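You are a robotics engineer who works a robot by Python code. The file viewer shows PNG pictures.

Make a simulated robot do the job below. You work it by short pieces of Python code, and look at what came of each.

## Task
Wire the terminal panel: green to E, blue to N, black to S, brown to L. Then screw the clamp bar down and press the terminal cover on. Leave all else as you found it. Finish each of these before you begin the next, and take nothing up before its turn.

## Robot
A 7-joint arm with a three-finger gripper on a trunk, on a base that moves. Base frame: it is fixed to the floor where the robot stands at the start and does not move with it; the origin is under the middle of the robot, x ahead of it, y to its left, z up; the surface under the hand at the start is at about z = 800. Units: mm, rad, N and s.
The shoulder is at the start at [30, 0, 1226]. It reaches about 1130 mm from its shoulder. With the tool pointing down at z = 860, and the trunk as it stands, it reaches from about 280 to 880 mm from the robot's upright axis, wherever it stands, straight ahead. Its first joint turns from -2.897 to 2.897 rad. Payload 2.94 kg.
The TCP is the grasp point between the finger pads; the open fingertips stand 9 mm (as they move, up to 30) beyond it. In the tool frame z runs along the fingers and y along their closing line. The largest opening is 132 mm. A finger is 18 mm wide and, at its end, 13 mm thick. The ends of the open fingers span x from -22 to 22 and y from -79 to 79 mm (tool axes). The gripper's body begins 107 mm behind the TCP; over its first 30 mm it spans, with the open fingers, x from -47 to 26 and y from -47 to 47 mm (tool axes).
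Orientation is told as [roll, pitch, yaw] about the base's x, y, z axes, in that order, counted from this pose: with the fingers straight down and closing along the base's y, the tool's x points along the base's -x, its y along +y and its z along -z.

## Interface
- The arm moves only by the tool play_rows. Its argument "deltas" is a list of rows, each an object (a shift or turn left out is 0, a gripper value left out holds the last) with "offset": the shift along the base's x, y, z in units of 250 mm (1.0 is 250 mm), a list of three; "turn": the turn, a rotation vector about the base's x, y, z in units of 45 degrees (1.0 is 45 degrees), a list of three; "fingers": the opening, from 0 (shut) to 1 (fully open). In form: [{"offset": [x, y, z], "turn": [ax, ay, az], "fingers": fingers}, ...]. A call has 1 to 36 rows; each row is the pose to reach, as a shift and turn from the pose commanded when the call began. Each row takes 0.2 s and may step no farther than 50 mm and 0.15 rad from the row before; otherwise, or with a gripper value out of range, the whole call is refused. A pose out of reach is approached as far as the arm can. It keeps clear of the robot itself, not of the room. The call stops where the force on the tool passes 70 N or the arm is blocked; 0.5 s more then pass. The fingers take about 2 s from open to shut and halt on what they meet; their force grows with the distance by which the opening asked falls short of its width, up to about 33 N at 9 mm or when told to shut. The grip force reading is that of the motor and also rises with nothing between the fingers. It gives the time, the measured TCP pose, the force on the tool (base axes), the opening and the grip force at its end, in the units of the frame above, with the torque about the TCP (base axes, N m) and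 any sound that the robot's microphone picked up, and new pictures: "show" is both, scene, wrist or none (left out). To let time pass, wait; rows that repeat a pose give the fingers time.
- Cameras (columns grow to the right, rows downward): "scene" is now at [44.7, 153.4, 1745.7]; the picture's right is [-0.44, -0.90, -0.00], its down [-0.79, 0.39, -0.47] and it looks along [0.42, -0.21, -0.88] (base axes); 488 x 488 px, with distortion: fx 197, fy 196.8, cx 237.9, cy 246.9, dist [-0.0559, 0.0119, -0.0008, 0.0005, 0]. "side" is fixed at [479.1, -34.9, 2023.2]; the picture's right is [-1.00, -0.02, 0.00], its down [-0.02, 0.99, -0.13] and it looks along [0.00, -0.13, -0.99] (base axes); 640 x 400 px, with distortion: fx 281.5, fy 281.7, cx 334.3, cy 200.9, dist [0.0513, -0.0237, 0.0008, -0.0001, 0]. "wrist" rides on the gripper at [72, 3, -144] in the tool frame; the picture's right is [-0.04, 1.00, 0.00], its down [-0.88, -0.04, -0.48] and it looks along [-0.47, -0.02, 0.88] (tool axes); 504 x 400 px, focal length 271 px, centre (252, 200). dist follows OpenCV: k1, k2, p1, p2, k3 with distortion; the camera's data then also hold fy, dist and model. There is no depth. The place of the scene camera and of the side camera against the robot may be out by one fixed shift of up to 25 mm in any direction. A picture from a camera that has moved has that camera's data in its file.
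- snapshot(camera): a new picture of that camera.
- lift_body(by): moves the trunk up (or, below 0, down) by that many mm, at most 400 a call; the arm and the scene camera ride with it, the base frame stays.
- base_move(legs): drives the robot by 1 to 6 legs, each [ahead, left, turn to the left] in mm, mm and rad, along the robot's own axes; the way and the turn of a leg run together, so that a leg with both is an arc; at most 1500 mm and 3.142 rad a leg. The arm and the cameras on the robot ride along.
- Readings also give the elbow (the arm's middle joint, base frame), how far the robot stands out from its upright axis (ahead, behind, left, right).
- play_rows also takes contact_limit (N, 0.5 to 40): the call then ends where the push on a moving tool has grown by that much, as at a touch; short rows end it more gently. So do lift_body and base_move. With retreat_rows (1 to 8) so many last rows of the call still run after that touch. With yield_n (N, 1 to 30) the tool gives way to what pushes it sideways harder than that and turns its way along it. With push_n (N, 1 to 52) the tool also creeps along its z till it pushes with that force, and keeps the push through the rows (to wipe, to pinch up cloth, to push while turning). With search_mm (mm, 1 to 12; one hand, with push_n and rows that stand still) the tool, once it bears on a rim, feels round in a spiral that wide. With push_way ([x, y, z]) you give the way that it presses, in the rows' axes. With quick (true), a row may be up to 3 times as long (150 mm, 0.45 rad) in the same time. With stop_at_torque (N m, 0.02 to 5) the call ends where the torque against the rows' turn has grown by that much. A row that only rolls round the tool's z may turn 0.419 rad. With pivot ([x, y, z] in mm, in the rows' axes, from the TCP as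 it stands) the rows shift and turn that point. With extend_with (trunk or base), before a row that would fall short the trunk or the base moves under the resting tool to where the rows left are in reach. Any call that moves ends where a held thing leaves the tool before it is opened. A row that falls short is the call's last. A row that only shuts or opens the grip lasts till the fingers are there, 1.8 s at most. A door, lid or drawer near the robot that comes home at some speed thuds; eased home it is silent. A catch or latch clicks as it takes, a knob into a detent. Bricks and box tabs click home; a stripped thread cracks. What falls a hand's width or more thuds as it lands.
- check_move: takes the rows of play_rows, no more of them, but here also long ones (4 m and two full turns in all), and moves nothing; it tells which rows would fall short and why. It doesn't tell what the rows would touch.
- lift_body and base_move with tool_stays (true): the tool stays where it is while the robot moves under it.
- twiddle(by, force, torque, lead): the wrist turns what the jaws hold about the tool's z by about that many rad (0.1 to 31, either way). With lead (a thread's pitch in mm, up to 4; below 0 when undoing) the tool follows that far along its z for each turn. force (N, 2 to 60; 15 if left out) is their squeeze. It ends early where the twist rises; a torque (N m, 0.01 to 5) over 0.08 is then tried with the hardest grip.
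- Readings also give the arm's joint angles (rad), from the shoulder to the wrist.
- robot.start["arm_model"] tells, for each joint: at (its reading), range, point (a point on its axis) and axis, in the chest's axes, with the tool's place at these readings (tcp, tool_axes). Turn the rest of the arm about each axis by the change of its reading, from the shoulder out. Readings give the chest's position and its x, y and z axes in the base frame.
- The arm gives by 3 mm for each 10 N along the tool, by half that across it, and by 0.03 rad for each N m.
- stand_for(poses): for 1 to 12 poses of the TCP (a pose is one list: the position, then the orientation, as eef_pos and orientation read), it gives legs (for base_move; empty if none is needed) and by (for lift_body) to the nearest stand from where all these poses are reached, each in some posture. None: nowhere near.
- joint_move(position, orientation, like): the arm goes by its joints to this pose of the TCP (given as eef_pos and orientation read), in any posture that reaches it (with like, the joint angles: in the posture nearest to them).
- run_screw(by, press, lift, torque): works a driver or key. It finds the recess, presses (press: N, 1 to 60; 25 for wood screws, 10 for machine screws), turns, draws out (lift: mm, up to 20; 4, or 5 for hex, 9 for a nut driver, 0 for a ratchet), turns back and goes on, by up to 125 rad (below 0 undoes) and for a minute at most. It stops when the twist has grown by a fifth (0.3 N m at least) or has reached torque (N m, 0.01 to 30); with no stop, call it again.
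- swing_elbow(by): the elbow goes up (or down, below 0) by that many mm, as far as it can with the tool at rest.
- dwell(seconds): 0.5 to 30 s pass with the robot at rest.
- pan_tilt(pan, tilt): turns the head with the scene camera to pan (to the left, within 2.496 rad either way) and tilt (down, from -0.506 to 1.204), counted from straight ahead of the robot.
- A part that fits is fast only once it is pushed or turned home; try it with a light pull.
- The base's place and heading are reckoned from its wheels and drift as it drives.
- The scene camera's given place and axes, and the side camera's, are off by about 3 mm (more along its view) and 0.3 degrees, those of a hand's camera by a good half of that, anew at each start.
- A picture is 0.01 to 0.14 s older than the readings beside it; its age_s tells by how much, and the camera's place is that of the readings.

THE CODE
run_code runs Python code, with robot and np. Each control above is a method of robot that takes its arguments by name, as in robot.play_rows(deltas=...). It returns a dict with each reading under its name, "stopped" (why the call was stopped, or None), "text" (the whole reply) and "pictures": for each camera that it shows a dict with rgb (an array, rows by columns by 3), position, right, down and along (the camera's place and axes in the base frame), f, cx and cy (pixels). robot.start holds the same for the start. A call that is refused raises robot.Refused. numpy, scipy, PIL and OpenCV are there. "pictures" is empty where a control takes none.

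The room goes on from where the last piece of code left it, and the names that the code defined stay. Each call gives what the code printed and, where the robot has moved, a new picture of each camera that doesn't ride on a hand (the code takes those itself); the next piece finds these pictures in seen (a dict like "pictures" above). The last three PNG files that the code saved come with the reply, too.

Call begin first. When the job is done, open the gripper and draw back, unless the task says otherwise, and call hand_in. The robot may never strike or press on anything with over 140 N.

Request:
begin()

```text
The code runs in /workdir/runs/start0.
time_s: 0.0
eef_pos: [397.2, -353.7, 1014.0]
orientation: [0.001, 0.0, -0.001]
force: [-0.6, 0.0, 0.0]
torque: [0.0, 0.01, -0.04]
grip_width: 132.2
gripper_force: 0.1
joint angles: [0.771, 0.25, 0.421, 1.834, 0.002, 0.634, -0.775]
elbow: [192.7, -157.2, 1592.2]
trunk travel left (down, up): [-290.0, 250.0]
robot x, y, heading: [0.3, 0.1, 0.006]
stands out: [463.0, 270.0, 270.0, 443.0]
chest position: [4.6, -0.6, 1224.7]
chest axes: [[1.0, 0.0, -0.0033], [0.0, 1.0, 0.0018], [0.0033, -0.0018, 1.0]]
head pan, tilt: [-0.454, 1.075]
at 0 s; pictures: scene, side
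```

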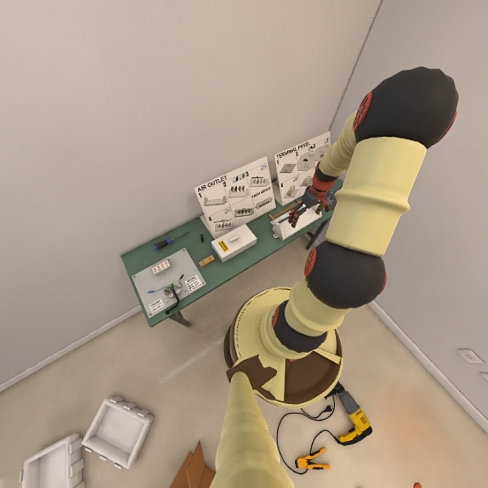

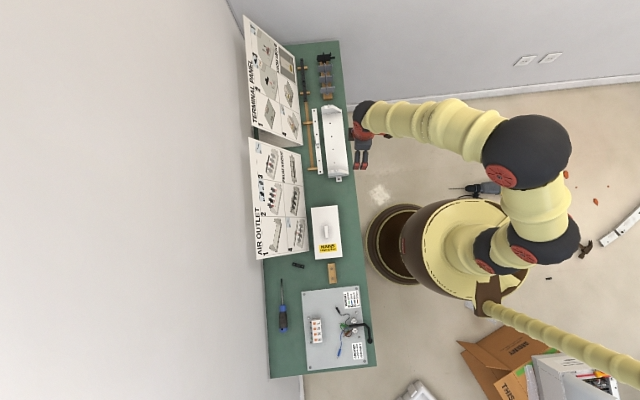

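```python
from PIL import Image
import cv2
print(robot.start.keys())
for k,v in robot.start.items():
    if k!='pictures': print(k,v)
for k,p in robot.start['pictures'].items():
    print(k,{a:b for a,b in p.items() if a!='rgb'})
def save(img,name,s=1,box=None):
    im=Image.fromarray(img)
    if box: im=im.crop(box)
    im=im.resize((int(im.width*s),int(im.height*s)),Image.BICUBIC)
    im.save(name)
r=robot.snapshot(camera='wrist')
print(r['text'])
save(r['pictures']['wrist']['rgb'],'w.png',2)
save(robot.start['pictures']['side']['rgb'],'side.png',3.5,(220,0,420,400))
save(robot.start['pictures']['scene']['rgb'],'scene.png',4,(100,110,360,340))
```

```text
dict_keys(['stopped', 'text', 'time_s', 'eef_pos', 'orientation', 'force', 'torque', 'grip_width', 'gripper_force', 'joint angles', 'elbow', 'trunk travel left (down, up)', 'robot x, y, heading', 'stands out', 'chest position', 'chest axes', 'head pan, tilt', 'pictures', 'arm_model'])
stopped None
text time_s: 0.0
eef_pos: [397.2, -353.7, 1014.0]
orientation: [0.001, 0.0, -0.001]
force: [-0.6, 0.0, 0.0]
torque: [0.0, 0.01, -0.04]
grip_width: 132.2
gripper_force: 0.1
joint angles: [0.771, 0.25, 0.421, 1.834, 0.002, 0.634, -0.775]
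elbow: [192.7, -157.2, 1592.2]
trunk travel left (down, up): [-290.0, 250.0]
robot x, y, heading: [0.3, 0.1, 0.006]
stands out: [463.0, 270.0, 270.0, 443.0]
chest position: [4.6, -0.6, 1224.7]
chest axes: [[1.0, 0.0, -0.0033], [0.0, 1.0, 0.0018], [0.0033, -0.0018, 1.0]]
head pan, tilt: [-0.454, 1.075]
time_s 0.0
eef_pos [397.2, -353.7, 1014.0]
orientation [0.001, 0.0, -0.001]
force [-0.6, 0.0, 0.0]
torque [0.0, 0.01, -0.04]
grip_width 132.2
gripper_force 0.1
joint angles [0.771, 0.25, 0.421, 1.834, 0.002, 0.634, -0.775]
elbow [192.7, -157.2, 1592.2]
trunk travel left (down, up) [-290.0, 250.0]
robot x, y, heading [0.3, 0.1, 0.006]
stands out [463.0, 270.0, 270.0, 443.0]
chest position [4.6, -0.6, 1224.7]
chest axes [[1.0, 0.0, -0.0033], [0.0, 1.0, 0.0018], [0.0033, -0.0018, 1.0]]
head pan, tilt [-0.454, 1.075]
arm_model {'at': [0.77213, 0.25011, 0.42062, 1.83469, 0.00262, 0.6339, -0.77423], 'range': [[-2.86234, 2.86234], [-1.46608, 2.05949], [-0.45379, 1.65806], [0.03491, 2.56563], [-2.86234, 2.86234], [-2.00713, 2.00713], [-3.00197, 3.00197]], 'point': [[26.5, 1.9, -176.8], [26.0, 2.2, 1.2], [64.9, -36.1, 218.0], [187.3, -155.5, 367.9], [267.8, -233.7, 286.8], [388.0, -350.4, 61.6], [388.4, -350.6, -8.4]], 'axis': [[0.0033, -0.0018, -1.0], [0.6976, 0.7165, 0.001], [0.6976, 0.7165, 0.001], [0.6976, 0.7165, 0.001], [0.4284, -0.4159, -0.8022], [0.6991, 0.7151, 0.0026], [0.006, -0.0023, -1.0]], 'slides': [False, False, False, False, False, False, False], 'tcp': [389.6, -351.0, -206.4], 'tool_axes': [[-1.0, -0.0002, -0.006], [-0.0001, 1.0, -0.0023], [0.006, -0.0023, -1.0]]}
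scene {'position': array([  44.7,  153.4, 1745.7]), 'right': array([-4.379e-01, -8.990e-01, -1.000e-04]), 'down': array([-0.7925,  0.3861, -0.4721]), 'along': array([ 0.4245, -0.2066, -0.8815]), 'f': 197.0, 'cx': 237.9, 'cy': 246.9, 'fy': 196.8, 'dist': array([-0.0559,  0.0119, -0.0008,  0.0005,  0.    ]), 'model': 'radial', 'age_s': 0.033}
wrist {'position': array([ 324. , -353. , 1156.7]), 'right': array([4.330e-02, 9.991e-01, 8.000e-04]), 'down': array([ 0.8786, -0.0385,  0.476 ]), 'along': array([ 0.4756, -0.0199, -0.8794]), 'f': 271.0, 'cx': 252.0, 'cy': 200.0, 'age_s': 0.05}
side {'position': array([ 479.1,  -34.9, 2023.2]), 'right': array([-0.9999, -0.0159,  0.    ]), 'down': array([-0.0158,  0.9919, -0.1261]), 'along': array([ 0.002 , -0.1261, -0.992 ]), 'f': 281.5, 'cx': 334.3, 'cy': 200.9, 'fy': 281.7, 'dist': array([ 0.0513, -0.0237,  0.0008, -0.0001,  0.    ]), 'model': 'radial', 'age_s': 0.087}
taken
at 0 s; pictures: w.png, side.png, scene.png
```

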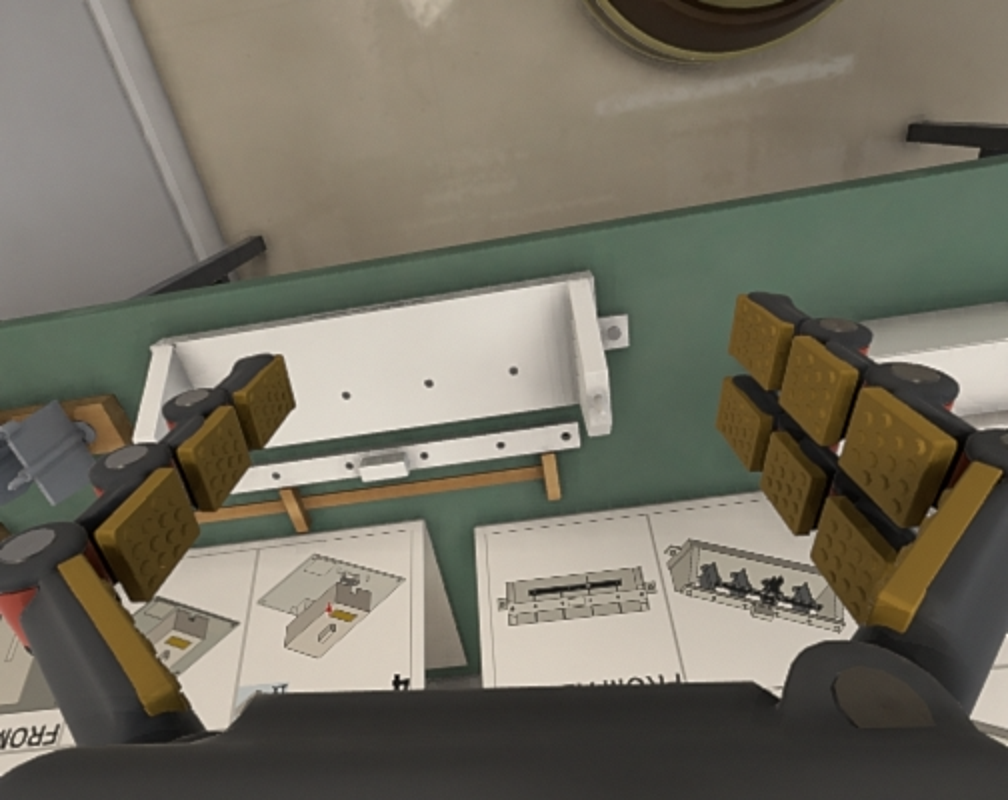

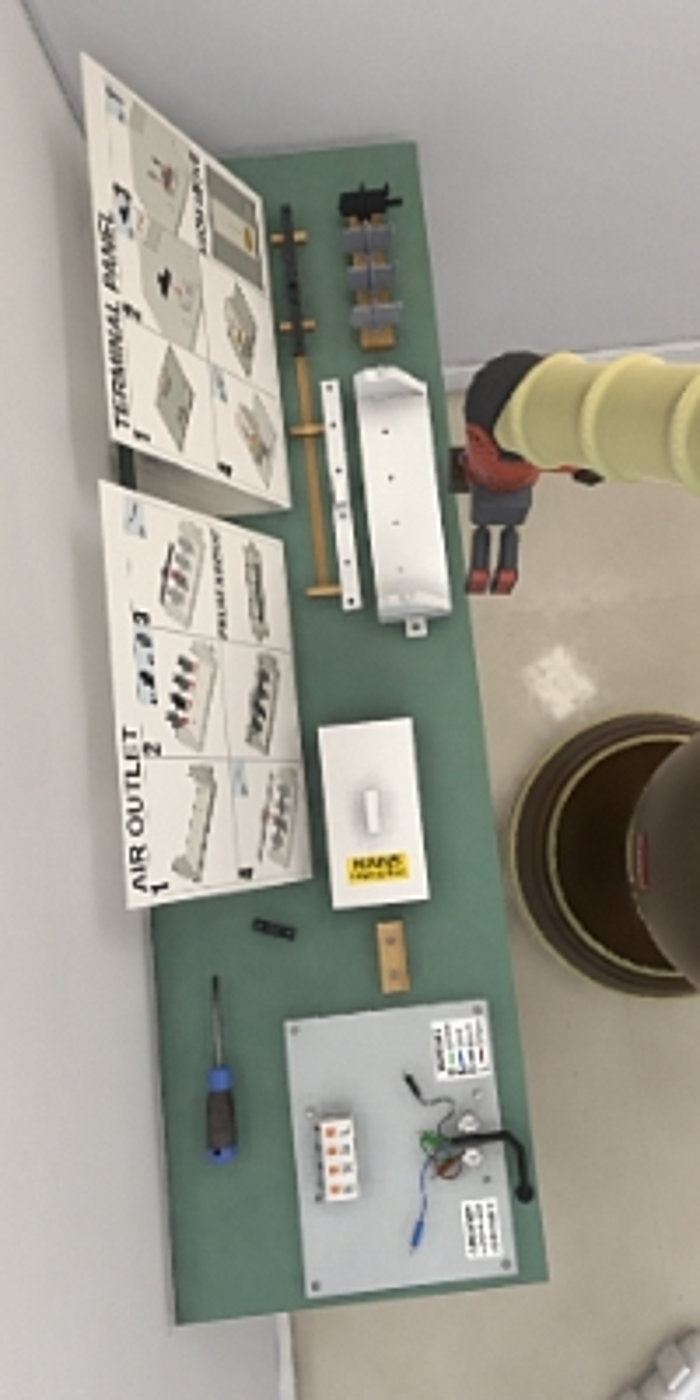

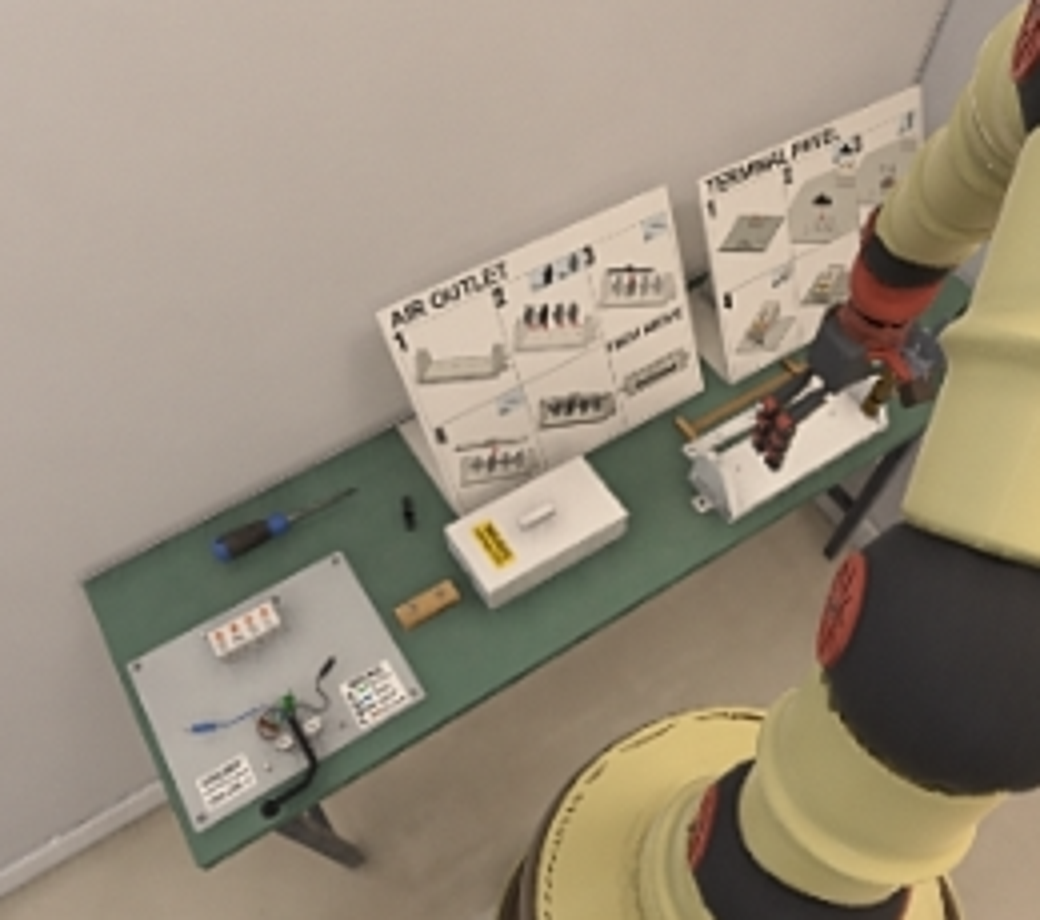

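```python
from scipy.spatial.transform import Rotation as Rot
import time, json, pickle
R0=np.diag([-1.,1,-1])
def ori2R(o): return Rot.from_euler('xyz',o).as_matrix()@R0
def R2ori(R): return Rot.from_matrix(R@R0.T).as_euler('xyz')
def rv(v): return Rot.from_rotvec(np.array(v,float)).as_matrix()
def Rx(d): return rv([np.radians(d),0,0])
def Ry(d): return rv([0,np.radians(d),0])
def Rz(d): return rv([0,0,np.radians(d)])
S={'r':robot.start}
def upd(r):
    if 'eef_pos' in r: S['r']=r
    return r
def P(): return np.array(S['r']['eef_pos'],float)
def RR(): return ori2R(S['r']['orientation'])
def brief(r=None):
    r=r or S['r']
    print('t',r.get('time_s'),'pos',r.get('eef_pos'),'ori',r.get('orientation'),'F',r.get('force'),'T',r.get('torque'),'w',r.get('grip_width'),'gf',r.get('gripper_force'),'stopped',r.get('stopped'), [ (k,r[k]) for k in r if 'sound' in k or 'mean' in k or 'heard' in k])
def rows_to(dp,drv,step=40,astep=0.12,fingers=None,n=None):
    n=n or max(1,int(np.ceil(max(np.linalg.norm(dp)/step,np.linalg.norm(drv)/astep))))
    rows=[]
    for i in range(1,n+1):
        d={'offset':[float(x) for x in dp*i/n/250],'turn':[float(x) for x in drv*i/n/(np.pi/4)]}
        if fingers is not None: d['fingers']=float(fingers)
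        rows.append(d)
    return rows
def rel(dp=(0,0,0),drv=(0,0,0),step=40,astep=0.12,fingers=None,hold=0,n=None,quiet=False,**kw):
    rows=rows_to(np.array(dp,float),np.array(drv,float),step,astep,fingers,n)
    rows+= [rows[-1]]*hold
    assert len(rows)<=36,len(rows)
    r=upd(robot.play_rows(deltas=rows,**kw))
    if not quiet or r['stopped']: brief(r)
    return r
def goto(p=None,R=None,step=40,astep=0.12,**kw):
    dp=np.zeros(3) if p is None else np.array(p,float)-P()
    drv=np.zeros(3) if R is None else Rot.from_matrix(R@RR().T).as_rotvec()
    n=max(np.linalg.norm(dp)/step,np.linalg.norm(drv)/astep)
    if n>34:
        f=33/n
        r=rel(dp*f,drv*f,step,astep,**kw)
        if r['stopped']: return r
        return goto(p,R,step,astep,**kw)
    return rel(dp,drv,step,astep,**kw)
def chk(p=None,R=None):
    dp=np.zeros(3) if p is None else np.array(p,float)-P()
    drv=np.zeros(3) if R is None else Rot.from_matrix(R@RR().T).as_rotvec()
    rows=rows_to(dp,drv,n=min(36,max(1,int(np.ceil(max(np.linalg.norm(dp)/45,np.linalg.norm(drv)/0.14))))))
    r=robot.check_move(deltas=rows); print(r['text']); return r
PICS={}
def snap(name=None,cam='wrist',s=2,box=None,flip=False,out=None):
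    p=robot.snapshot(camera=cam)['pictures'][cam]
    p['tcp']=P(); p['R']=RR()
    if name: PICS[name]=p
    img=p['rgb']
    if out is not False:
        im=Image.fromarray(img)
        if box: im=im.crop(box)
        im=im.resize((int(im.width*s),int(im.height*s)),Image.BICUBIC)
        if flip: im=im.rotate(180)
        im.save(out or (name or cam)+'.png')
    return p
def ray(p,u,v):
    if 'dist' in p:
        K=np.array([[p['f'],0,p['cx']],[0,p['fy'],p['cy']],[0,0,1]])
        x,y=cv2.undistortPoints(np.array([[[u,v]]],float),K,p['dist'])[0,0]
    else: x,y=(u-p['cx'])/p['f'],(v-p['cy'])/p['f']
    d=p['along']+x*p['right']+y*p['down']
    return np.array(p['position'],float),d/np.linalg.norm(d)
def onz(p,u,v,z):
    o,d=ray(p,u,v); return o+d*(z-o[2])/d[2]
def proj(p,X):
    X=np.atleast_2d(np.array(X,float))-p['position']
    c=np.stack([X@p['right'],X@p['down'],X@p['along']],1)
    if 'dist' in p:
        K=np.array([[p['f'],0,p['cx']],[0,p['fy'],p['cy']],[0,0,1]])
        return cv2.projectPoints(c,np.zeros(3),np.zeros(3),K,p['dist'])[0][:,0].squeeze()
    return np.stack([p['cx']+p['f']*c[:,0]/c[:,2],p['cy']+p['f']*c[:,1]/c[:,2]],1).squeeze()
def tri(obs):
    A=np.zeros((3,3));b=np.zeros(3)
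    for p,u,v in obs:
        if isinstance(p,str): p=PICS[p]
        o,d=ray(p,u,v);M=np.eye(3)-np.outer(d,d);A+=M;b+=M@o
    X=np.linalg.solve(A,b)
    res=[np.round(proj(PICS[p] if isinstance(p,str) else p,X)-[u,v],1).tolist() for p,u,v in obs]
    return np.round(X,1),res
sd=robot.start['pictures']['side']; sc=robot.start['pictures']['scene']
for n,(u,v) in dict(block=(316,331),cable=(352,326),cover=(326,231),bar=(298,265),sdtip=(281.5,279),sdend=(283,331),screws=(332,273),boardT_bl=(302.5,145),boardT_br=(294,58),front_l=(377,366),front_r=(339,41),back_l=(270,378)).items():
    print(n,onz(sd,u,v,800).round())
print(tri([(sd,220+110/3.5,445/3.5),(sc,100+700/4,110+180/4)]),tri([(sd,220+80/3.5,53/3.5),(sc,100+920/4,110+87/4)]))
print(tri([(sd,220+548/3.5,1280/3.5),(sc,100+205/4,110+867/4)]))
```

```text
block [548. 347. 800.]
cable [401. 326. 800.]
cover [515. -59. 800.]
bar [631.  86. 800.]
sdtip [698. 144. 800.]
sdend [683. 349. 800.]
screws [486. 117. 800.]
boardT_bl [ 628. -441.  800.]
boardT_br [ 679. -854.  800.]
front_l [299. 474. 800.]
front_r [ 472. -941.  800.]
back_l [727. 525. 800.]
(array([ 771.8, -411.9, 1077.9]), [[0.5, -0.8], [-0.7, 0.0]]) (array([ 826.3, -833.6, 1069. ]), [[-0.2, 0.3], [0.2, -0.1]])
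(array([301.4, 468.6, 804.3]), [[0.1, -0.8], [-0.7, 0.1]])
at 0 s; pictures: none, as the robot has not moved
```

```python
R=Rz(7)@Ry(-42)@R0
chk([590,-640,1040],R)
goto([590,-640,1040],R)
p=snap('board',s=2.5,flip=True)
```

```text
every row is in reach
t 2.5 pos [584.6, -637.6, 1042.0] ori [-0.002, -0.727, 0.125] F [-0.2, 0.2, 0.2] T [-0.04, 0.05, 0.02] w 132.2 gf 0.1 stopped None []
at 2 s; pictures: scene, side, board.png
```

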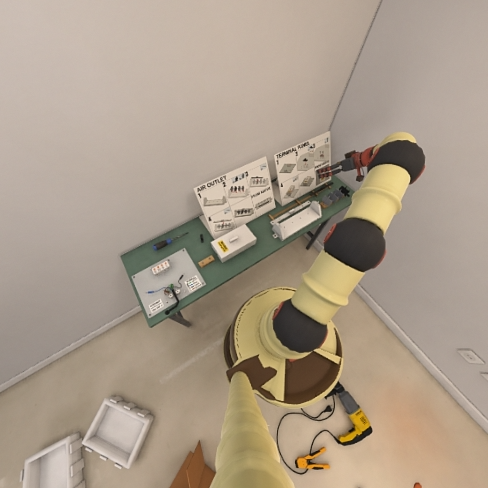

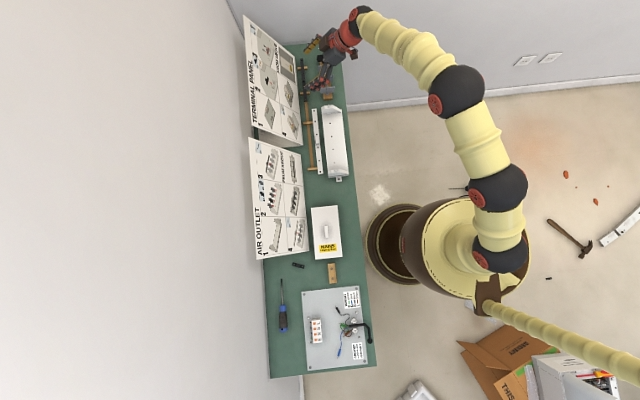

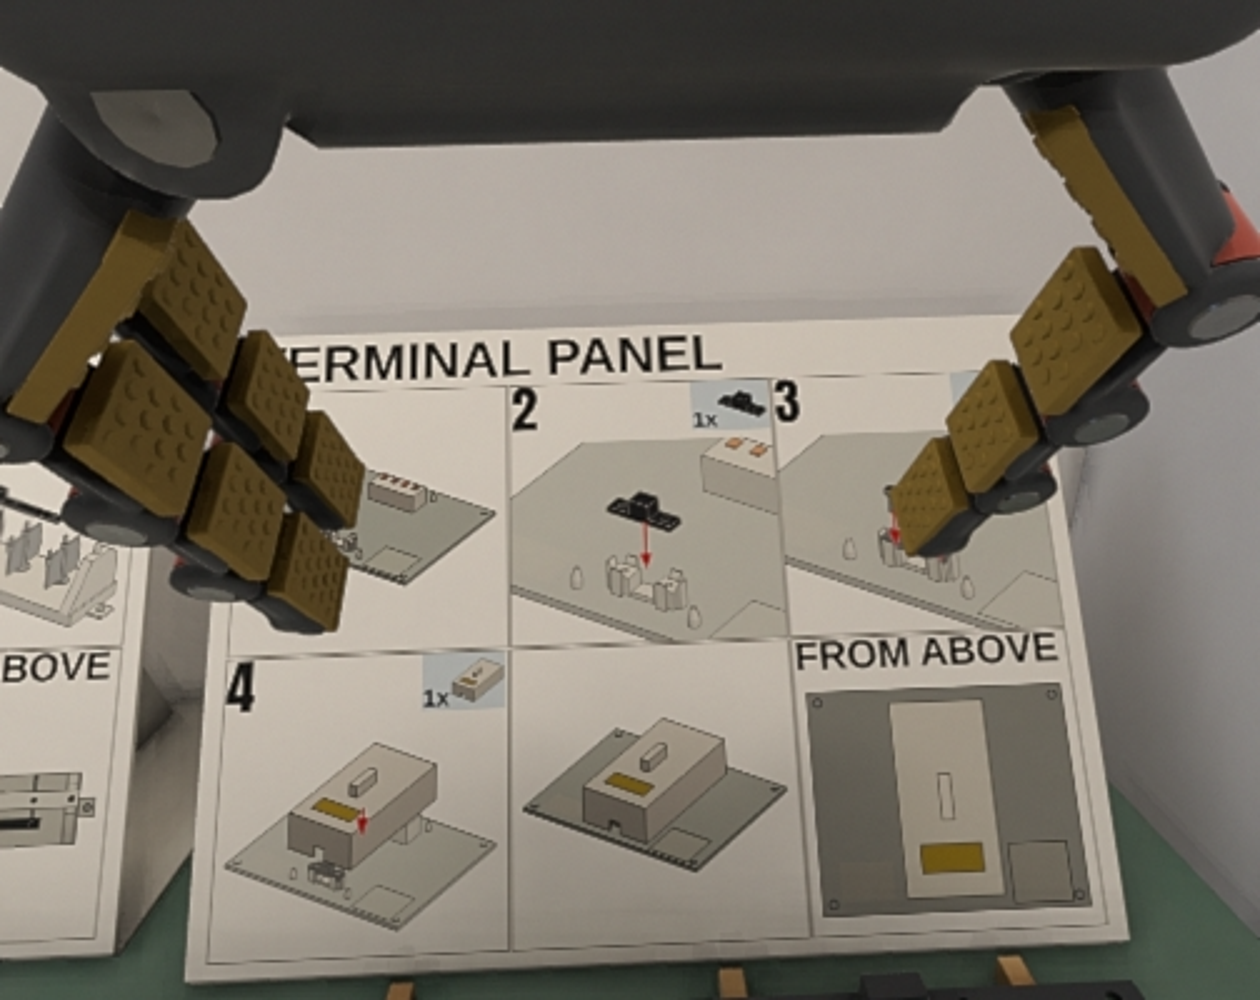

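```python
A=np.array([628,-441,800.]);B=np.array([771.8,-411.9,1077.9]);C=np.array([826.3,-833.6,1069.])
n=np.cross(B-A,C-A);n/=np.linalg.norm(n);print(n)
def onplane(p,u,v,A,n):
    o,d=ray(p,u,v);return o+d*((A-o)@n)/(d@n)
b=PICS['board']
pts={}
for k,(u,v) in dict(s1=(370,520),s2=(645,520),s3=(915,510),s4=(360,800),s6=(950,800)).items():
    pts[k]=onplane(b,504-u/2.5,400-v/2.5,A,n);print(k,pts[k].round())
if n[0]>0:n=-n
print((P()-A)@n)
R=Rz(7)@Ry(-55)@R0
for k in ['s3','s2']:
    t=pts[k]+n*75+np.array([0,0,35])
    print(t,(t-A)@n)
    goto(t,R)
    snap('b'+k,s=2.5,flip=True)
```

```text
[ 0.87607208  0.12306192 -0.46621183]
s1 [ 732. -495.  982.]
s2 [ 749. -629.  977.]
s3 [ 767. -764.  976.]
s4 [ 672. -500.  867.]
s6 [ 703. -775.  853.]
175.03876551954957
[ 701.39666216 -772.88158772 1046.18893468] 91.31741402985892
t 4.2 pos [669.0, -732.6, 1040.2] ori [0.006, -0.887, 0.122] F [0.3, 0.0, -0.3] T [-0.02, 0.02, 0.0] w 132.2 gf 0.1 stopped None []
[ 682.81530145 -638.15675782 1046.83431844] 91.3174140298589
t 6.5 pos [681.3, -630.5, 1053.5] ori [-0.004, -0.956, 0.121] F [0.6, -0.2, 0.8] T [0.02, 0.02, 0.0] w 132.2 gf 0.0 stopped None []
at 6 s; pictures: scene, side, bs3.png, bs2.png
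```

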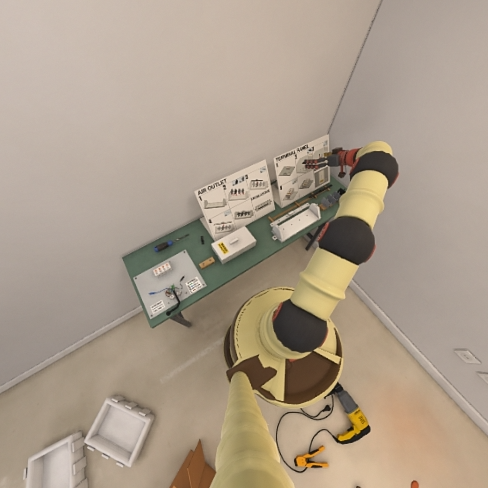

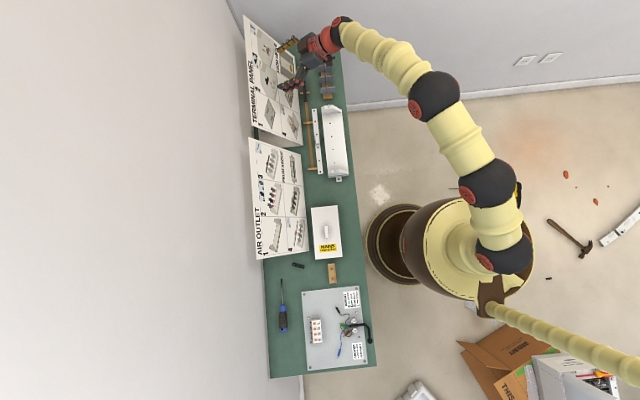

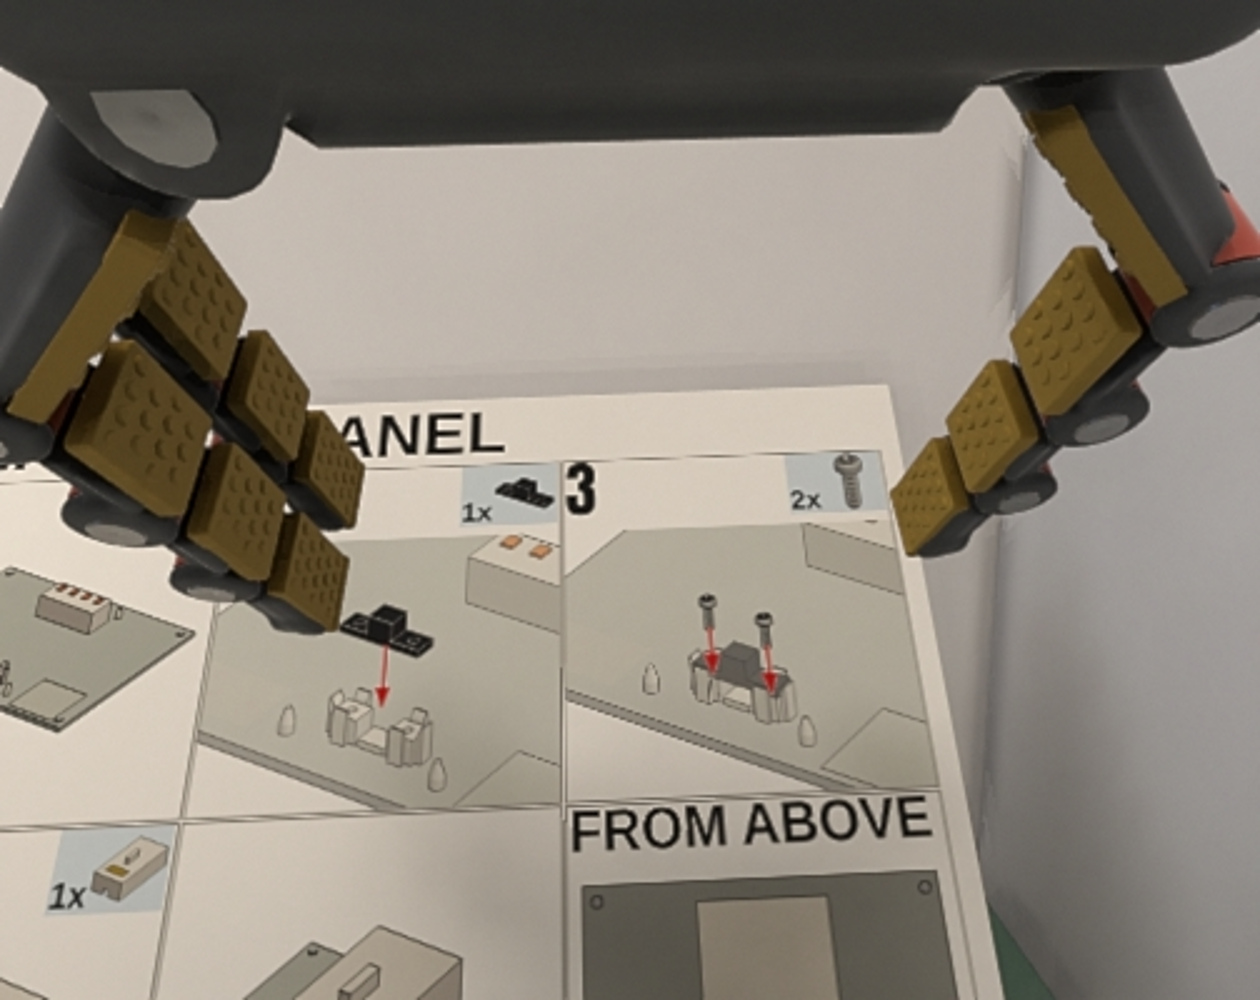

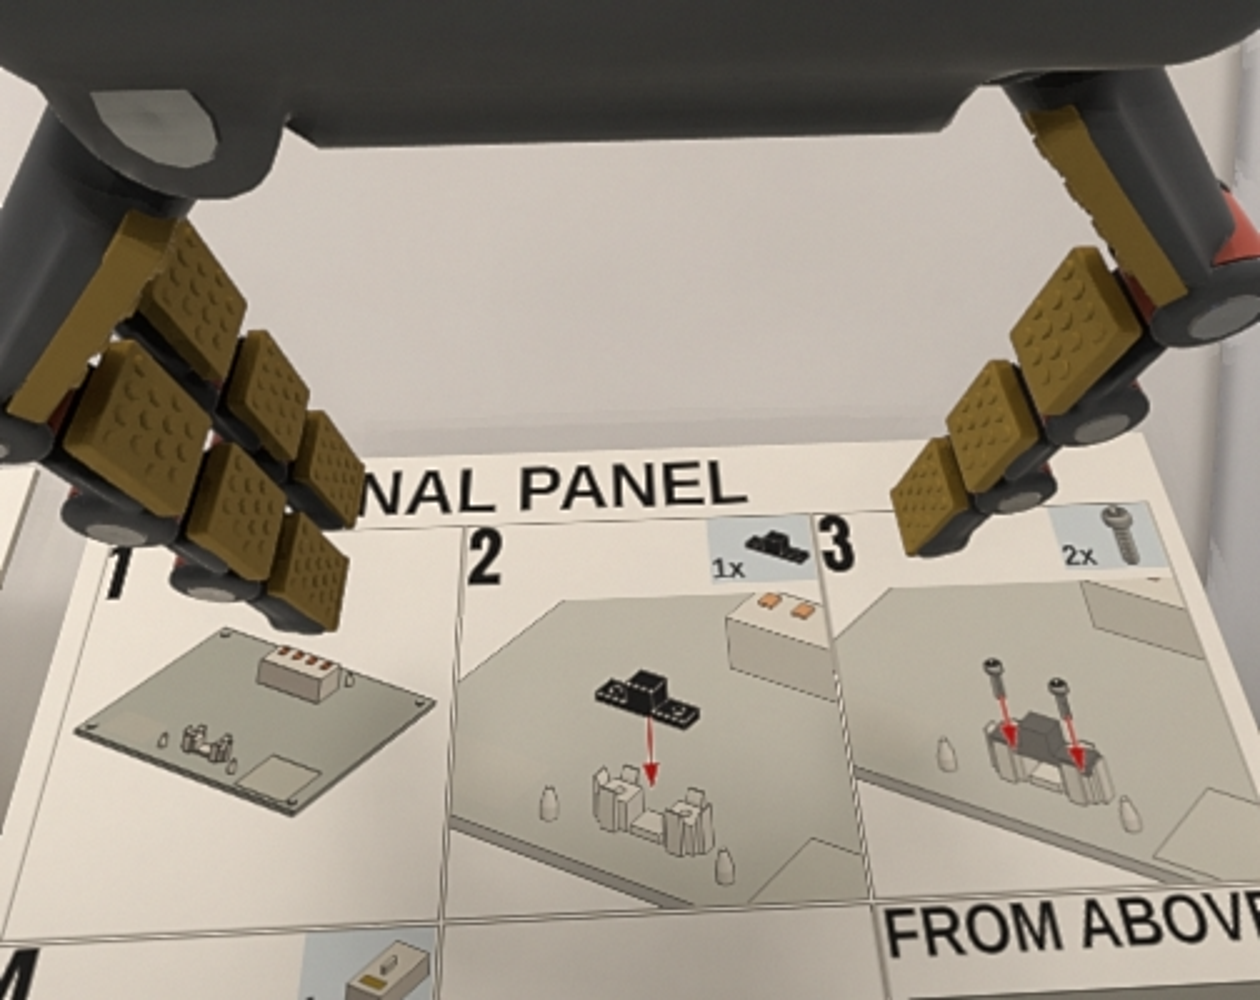

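```python
goto([520,-520,1060],Rz(7)@Ry(-20)@R0)
goto([480,-200,1060],Rz(7)@R0)
goto([480,330,1030],Rz(7)@Ry(15)@R0)
print(S['r']['text'])
snap('p0',s=2.5,flip=True)
```

```text
t 8.8 pos [520.5, -520.0, 1058.5] ori [-0.004, -0.356, 0.121] F [1.0, 0.5, -0.5] T [-0.03, 0.01, 0.0] w 132.2 gf 0.1 stopped None []
t 11.8 pos [478.9, -203.7, 1058.9] ori [0.0, 0.0, 0.126] F [-0.3, -0.5, 0.1] T [-0.01, 0.01, 0.03] w 132.2 gf 0.1 stopped None []
t 15.1 pos [477.8, 332.4, 1030.2] ori [-0.003, 0.264, 0.118] F [0.1, -0.6, 0.5] T [-0.02, -0.03, 0.01] w 132.2 gf 0.0 stopped None []
time_s: 15.1
eef_pos: [477.8, 332.4, 1030.2]
orientation: [-0.003, 0.264, 0.118]
force: [0.1, -0.6, 0.5]
torque: [-0.02, -0.03, 0.01]
grip_width: 132.2
gripper_force: 0.0
joint angles: [-0.583, 0.473, 0.374, 1.529, 0.136, 1.005, 0.377]
elbow: [279.9, 162.1, 1561.0]
joints allow a turn about the tool's z of: [2.618, -3.316]
trunk travel left (down, up): [-309.0, 231.0]
robot x, y, heading: [0.3, 0.1, 0.006]
stands out: [613.0, 270.0, 425.0, 270.0]
chest position: [4.2, 3.8, 1243.1]
chest axes: [[1.0, 0.0, -0.0045], [0.0, 1.0, -0.0031], [0.0045, 0.0031, 1.0]]
head pan, tilt: [-0.454, 1.075]
at 15 s; pictures: scene, side, p0.png
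```

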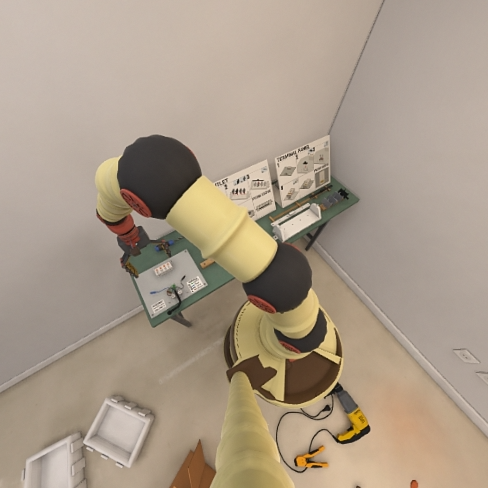

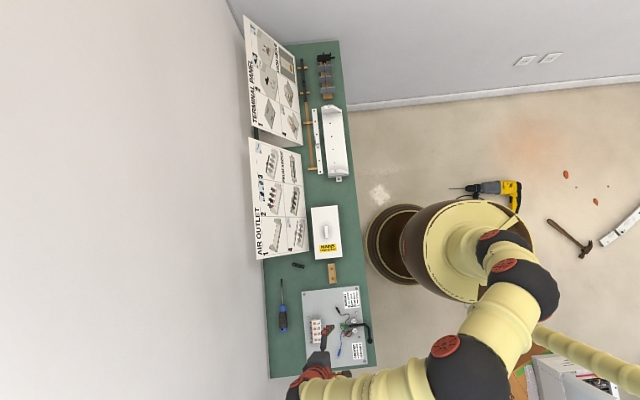

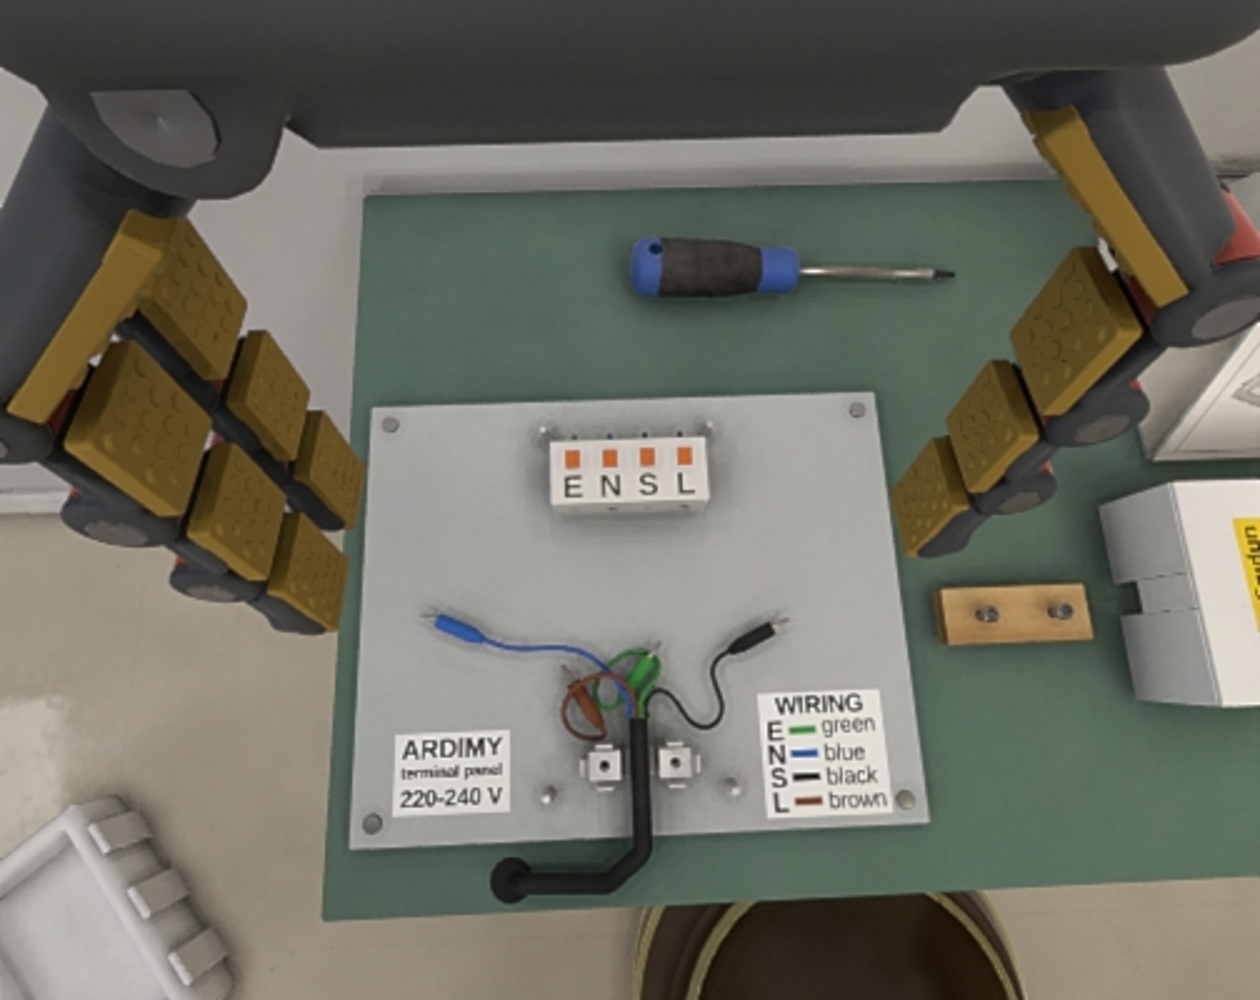

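```python
from PIL import ImageDraw
def flipd(p):
    q=dict(p);q['rgb']=np.ascontiguousarray(p['rgb'][::-1,::-1]);q['right']=-np.array(p['right']);q['down']=-np.array(p['down']);return q
def snap(name='last',cam='wrist',s=2.5,show=True):
    p=robot.snapshot(camera=cam)['pictures'][cam]
    if cam=='wrist': p=flipd(p)
    p['tcp']=P(); p['R']=RR(); p['w']=S['r']['grip_width']
    PICS[name]=p
    if show: view(name,s=s)
    return p
def view(name,box=None,s=2.5,marks=None,out=None,gain=1.0,gamma=1.0,lines=None):
    p=PICS[name] if isinstance(name,str) else name
    img=p['rgb']
    if gain!=1 or gamma!=1: img=(np.clip((img/255.)**gamma*gain,0,1)*255).astype(np.uint8)
    im=Image.fromarray(img)
    box=box or (0,0,im.width,im.height)
    box=[int(round(b)) for b in box]
    im=im.crop(box); im=im.resize((int(im.width*s),int(im.height*s)),Image.BICUBIC)
    d=ImageDraw.Draw(im)
    st=50 if s<4 else (20 if s<7 else (10 if s<14 else 5))
    for u in range((box[0]//st+1)*st,box[2],st):
        x=(u-box[0])*s; d.line([x,0,x,8],fill=(255,255,0)); d.text((x+2,8),str(u),fill=(255,255,0),stroke_width=1,stroke_fill=(0,0,0))
    for v in range((box[1]//st+1)*st,box[3],st):
        y=(v-box[1])*s; d.line([0,y,8,y],fill=(255,255,0)); d.text((10,y-5),str(v),fill=(255,255,0),stroke_width=1,stroke_fill=(0,0,0))
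    if marks is not None:
        for X in np.atleast_2d(marks):
            u,v=proj(p,X) if len(X)==3 else X
            x,y=(u-box[0])*s,(v-box[1])*s
            d.line([x-5,y,x+5,y],fill=(255,0,0));d.line([x,y-5,x,y+5],fill=(255,0,0))
    if lines is not None:
        for L in lines:
            q=(proj(p,L)-box[:2])*s
            d.line([tuple(a) for a in q],fill=(0,255,255))
    im.save(out or ((name if isinstance(name,str) else 'v')+'.png'))
    return im
def viewat(name,X,half=50,s=None,**kw):
    p=PICS[name];u,v=proj(p,X);u,v=int(round(u)),int(round(v))
    hw,hh=(half,half) if np.isscalar(half) else half
    s=s or int(500/hw)
    box=(u-hw,v-hh,u+hw,v+hh);print(name,'box',box,'s',s)
    return view(name,box,s,**kw)
PICS['p0']=flipd(PICS['p0'])
p=PICS['p0']
for k,(u,v,z) in dict(c1=(372,408,804),c2=(874,393,804),c3=(929,822,804),c4=(350,850,804),blk=(630,505,830),post1=(604,765,820),post2=(675,762,820),green=(643,670,810),brown=(585,705,810)).items():
    print(k,onz(p,u/2.5,v/2.5,z).round(1))
goto([420,330,900],Rz(7)@Ry(10)@R0)
snap('p1')
```

```text
c1 [579.7 491.  804. ]
c2 [614.9 190.9 804. ]
c3 [375.7 162.8 804. ]
c4 [339.7 462.4 804. ]
blk [527.3 333.  830. ]
post1 [393.1 335.5 820. ]
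post2 [397.3 299.5 820. ]
green [441.3 318.8 810. ]
brown [420.9 348.3 810. ]
t 16.4 pos [418.5, 329.7, 897.0] ori [0.002, 0.176, 0.118] F [1.0, -0.3, 0.6] T [-0.06, 0.01, 0.02] w 132.2 gf 0.2 stopped None []
at 16 s; pictures: scene, side, p1.png
```

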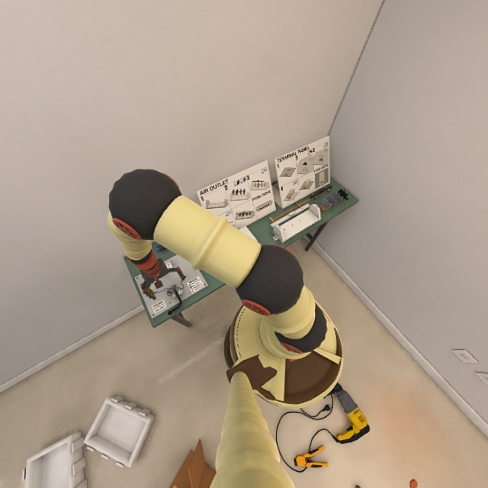

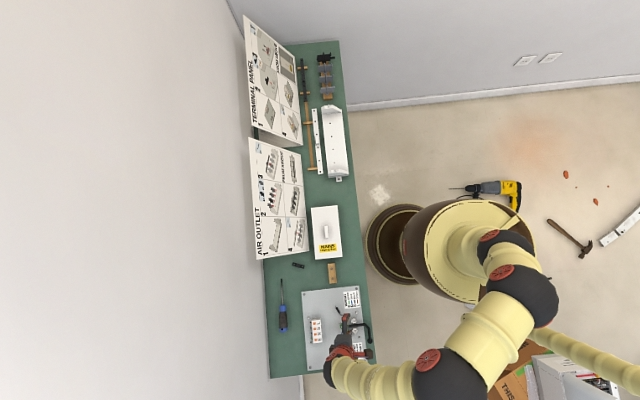

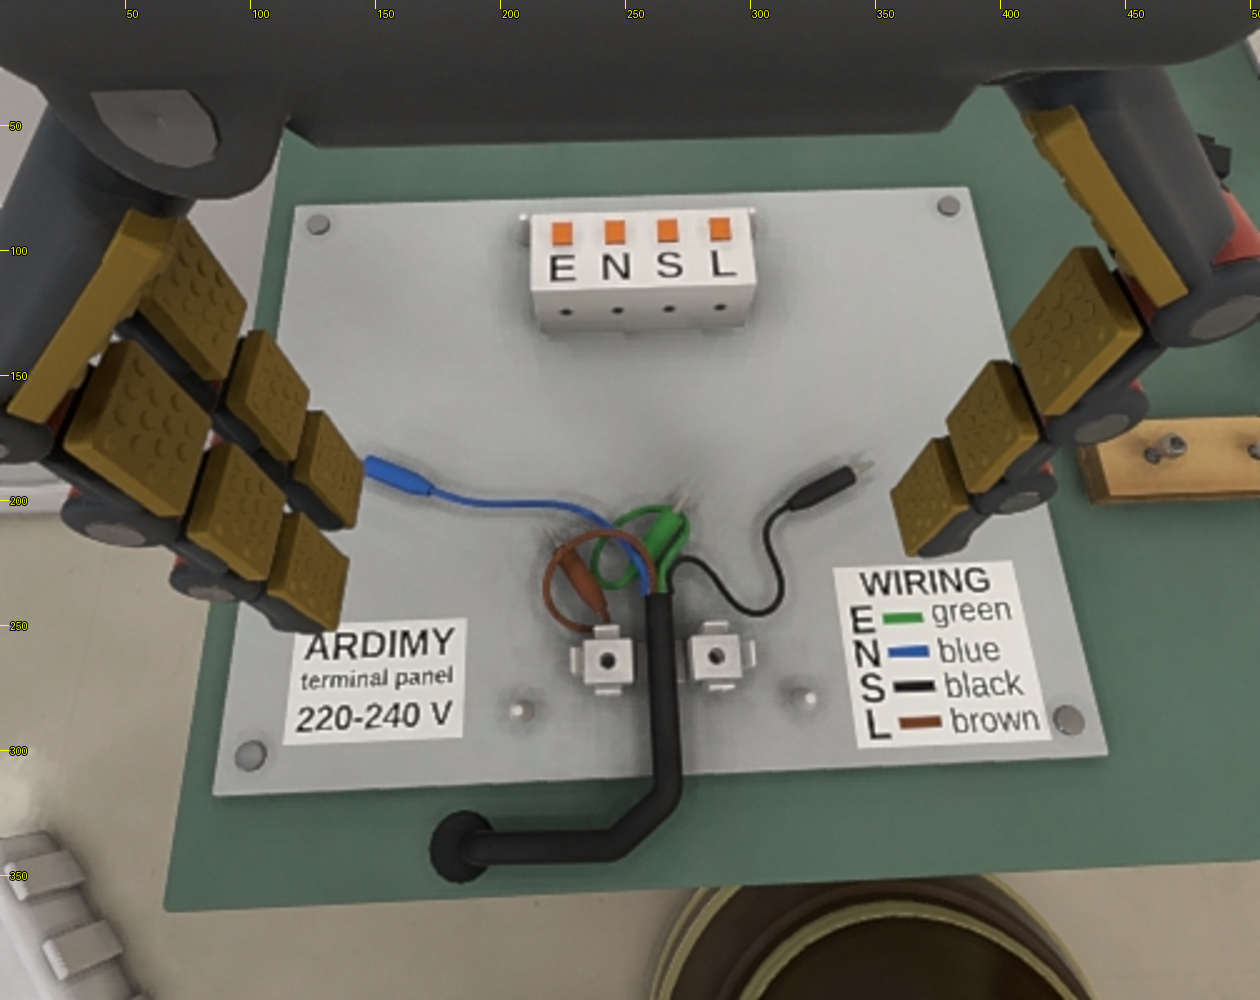

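```python
view('p1',(205,180,305,280),10,out='a.png',gamma=0.8)
goto([440,322,875],Rz(7)@Ry(-25)@R0)
snap('p2')
view('p2',(180,150,340,330),6,out='b.png',gamma=0.8)
```

```text
t 18.7 pos [440.4, 319.6, 877.9] ori [0.003, -0.433, 0.128] F [0.4, 0.7, -0.2] T [-0.03, -0.04, 0.03] w 132.2 gf 0.1 stopped None []
at 19 s; pictures: scene, side, a.png, p2.png, b.png
```

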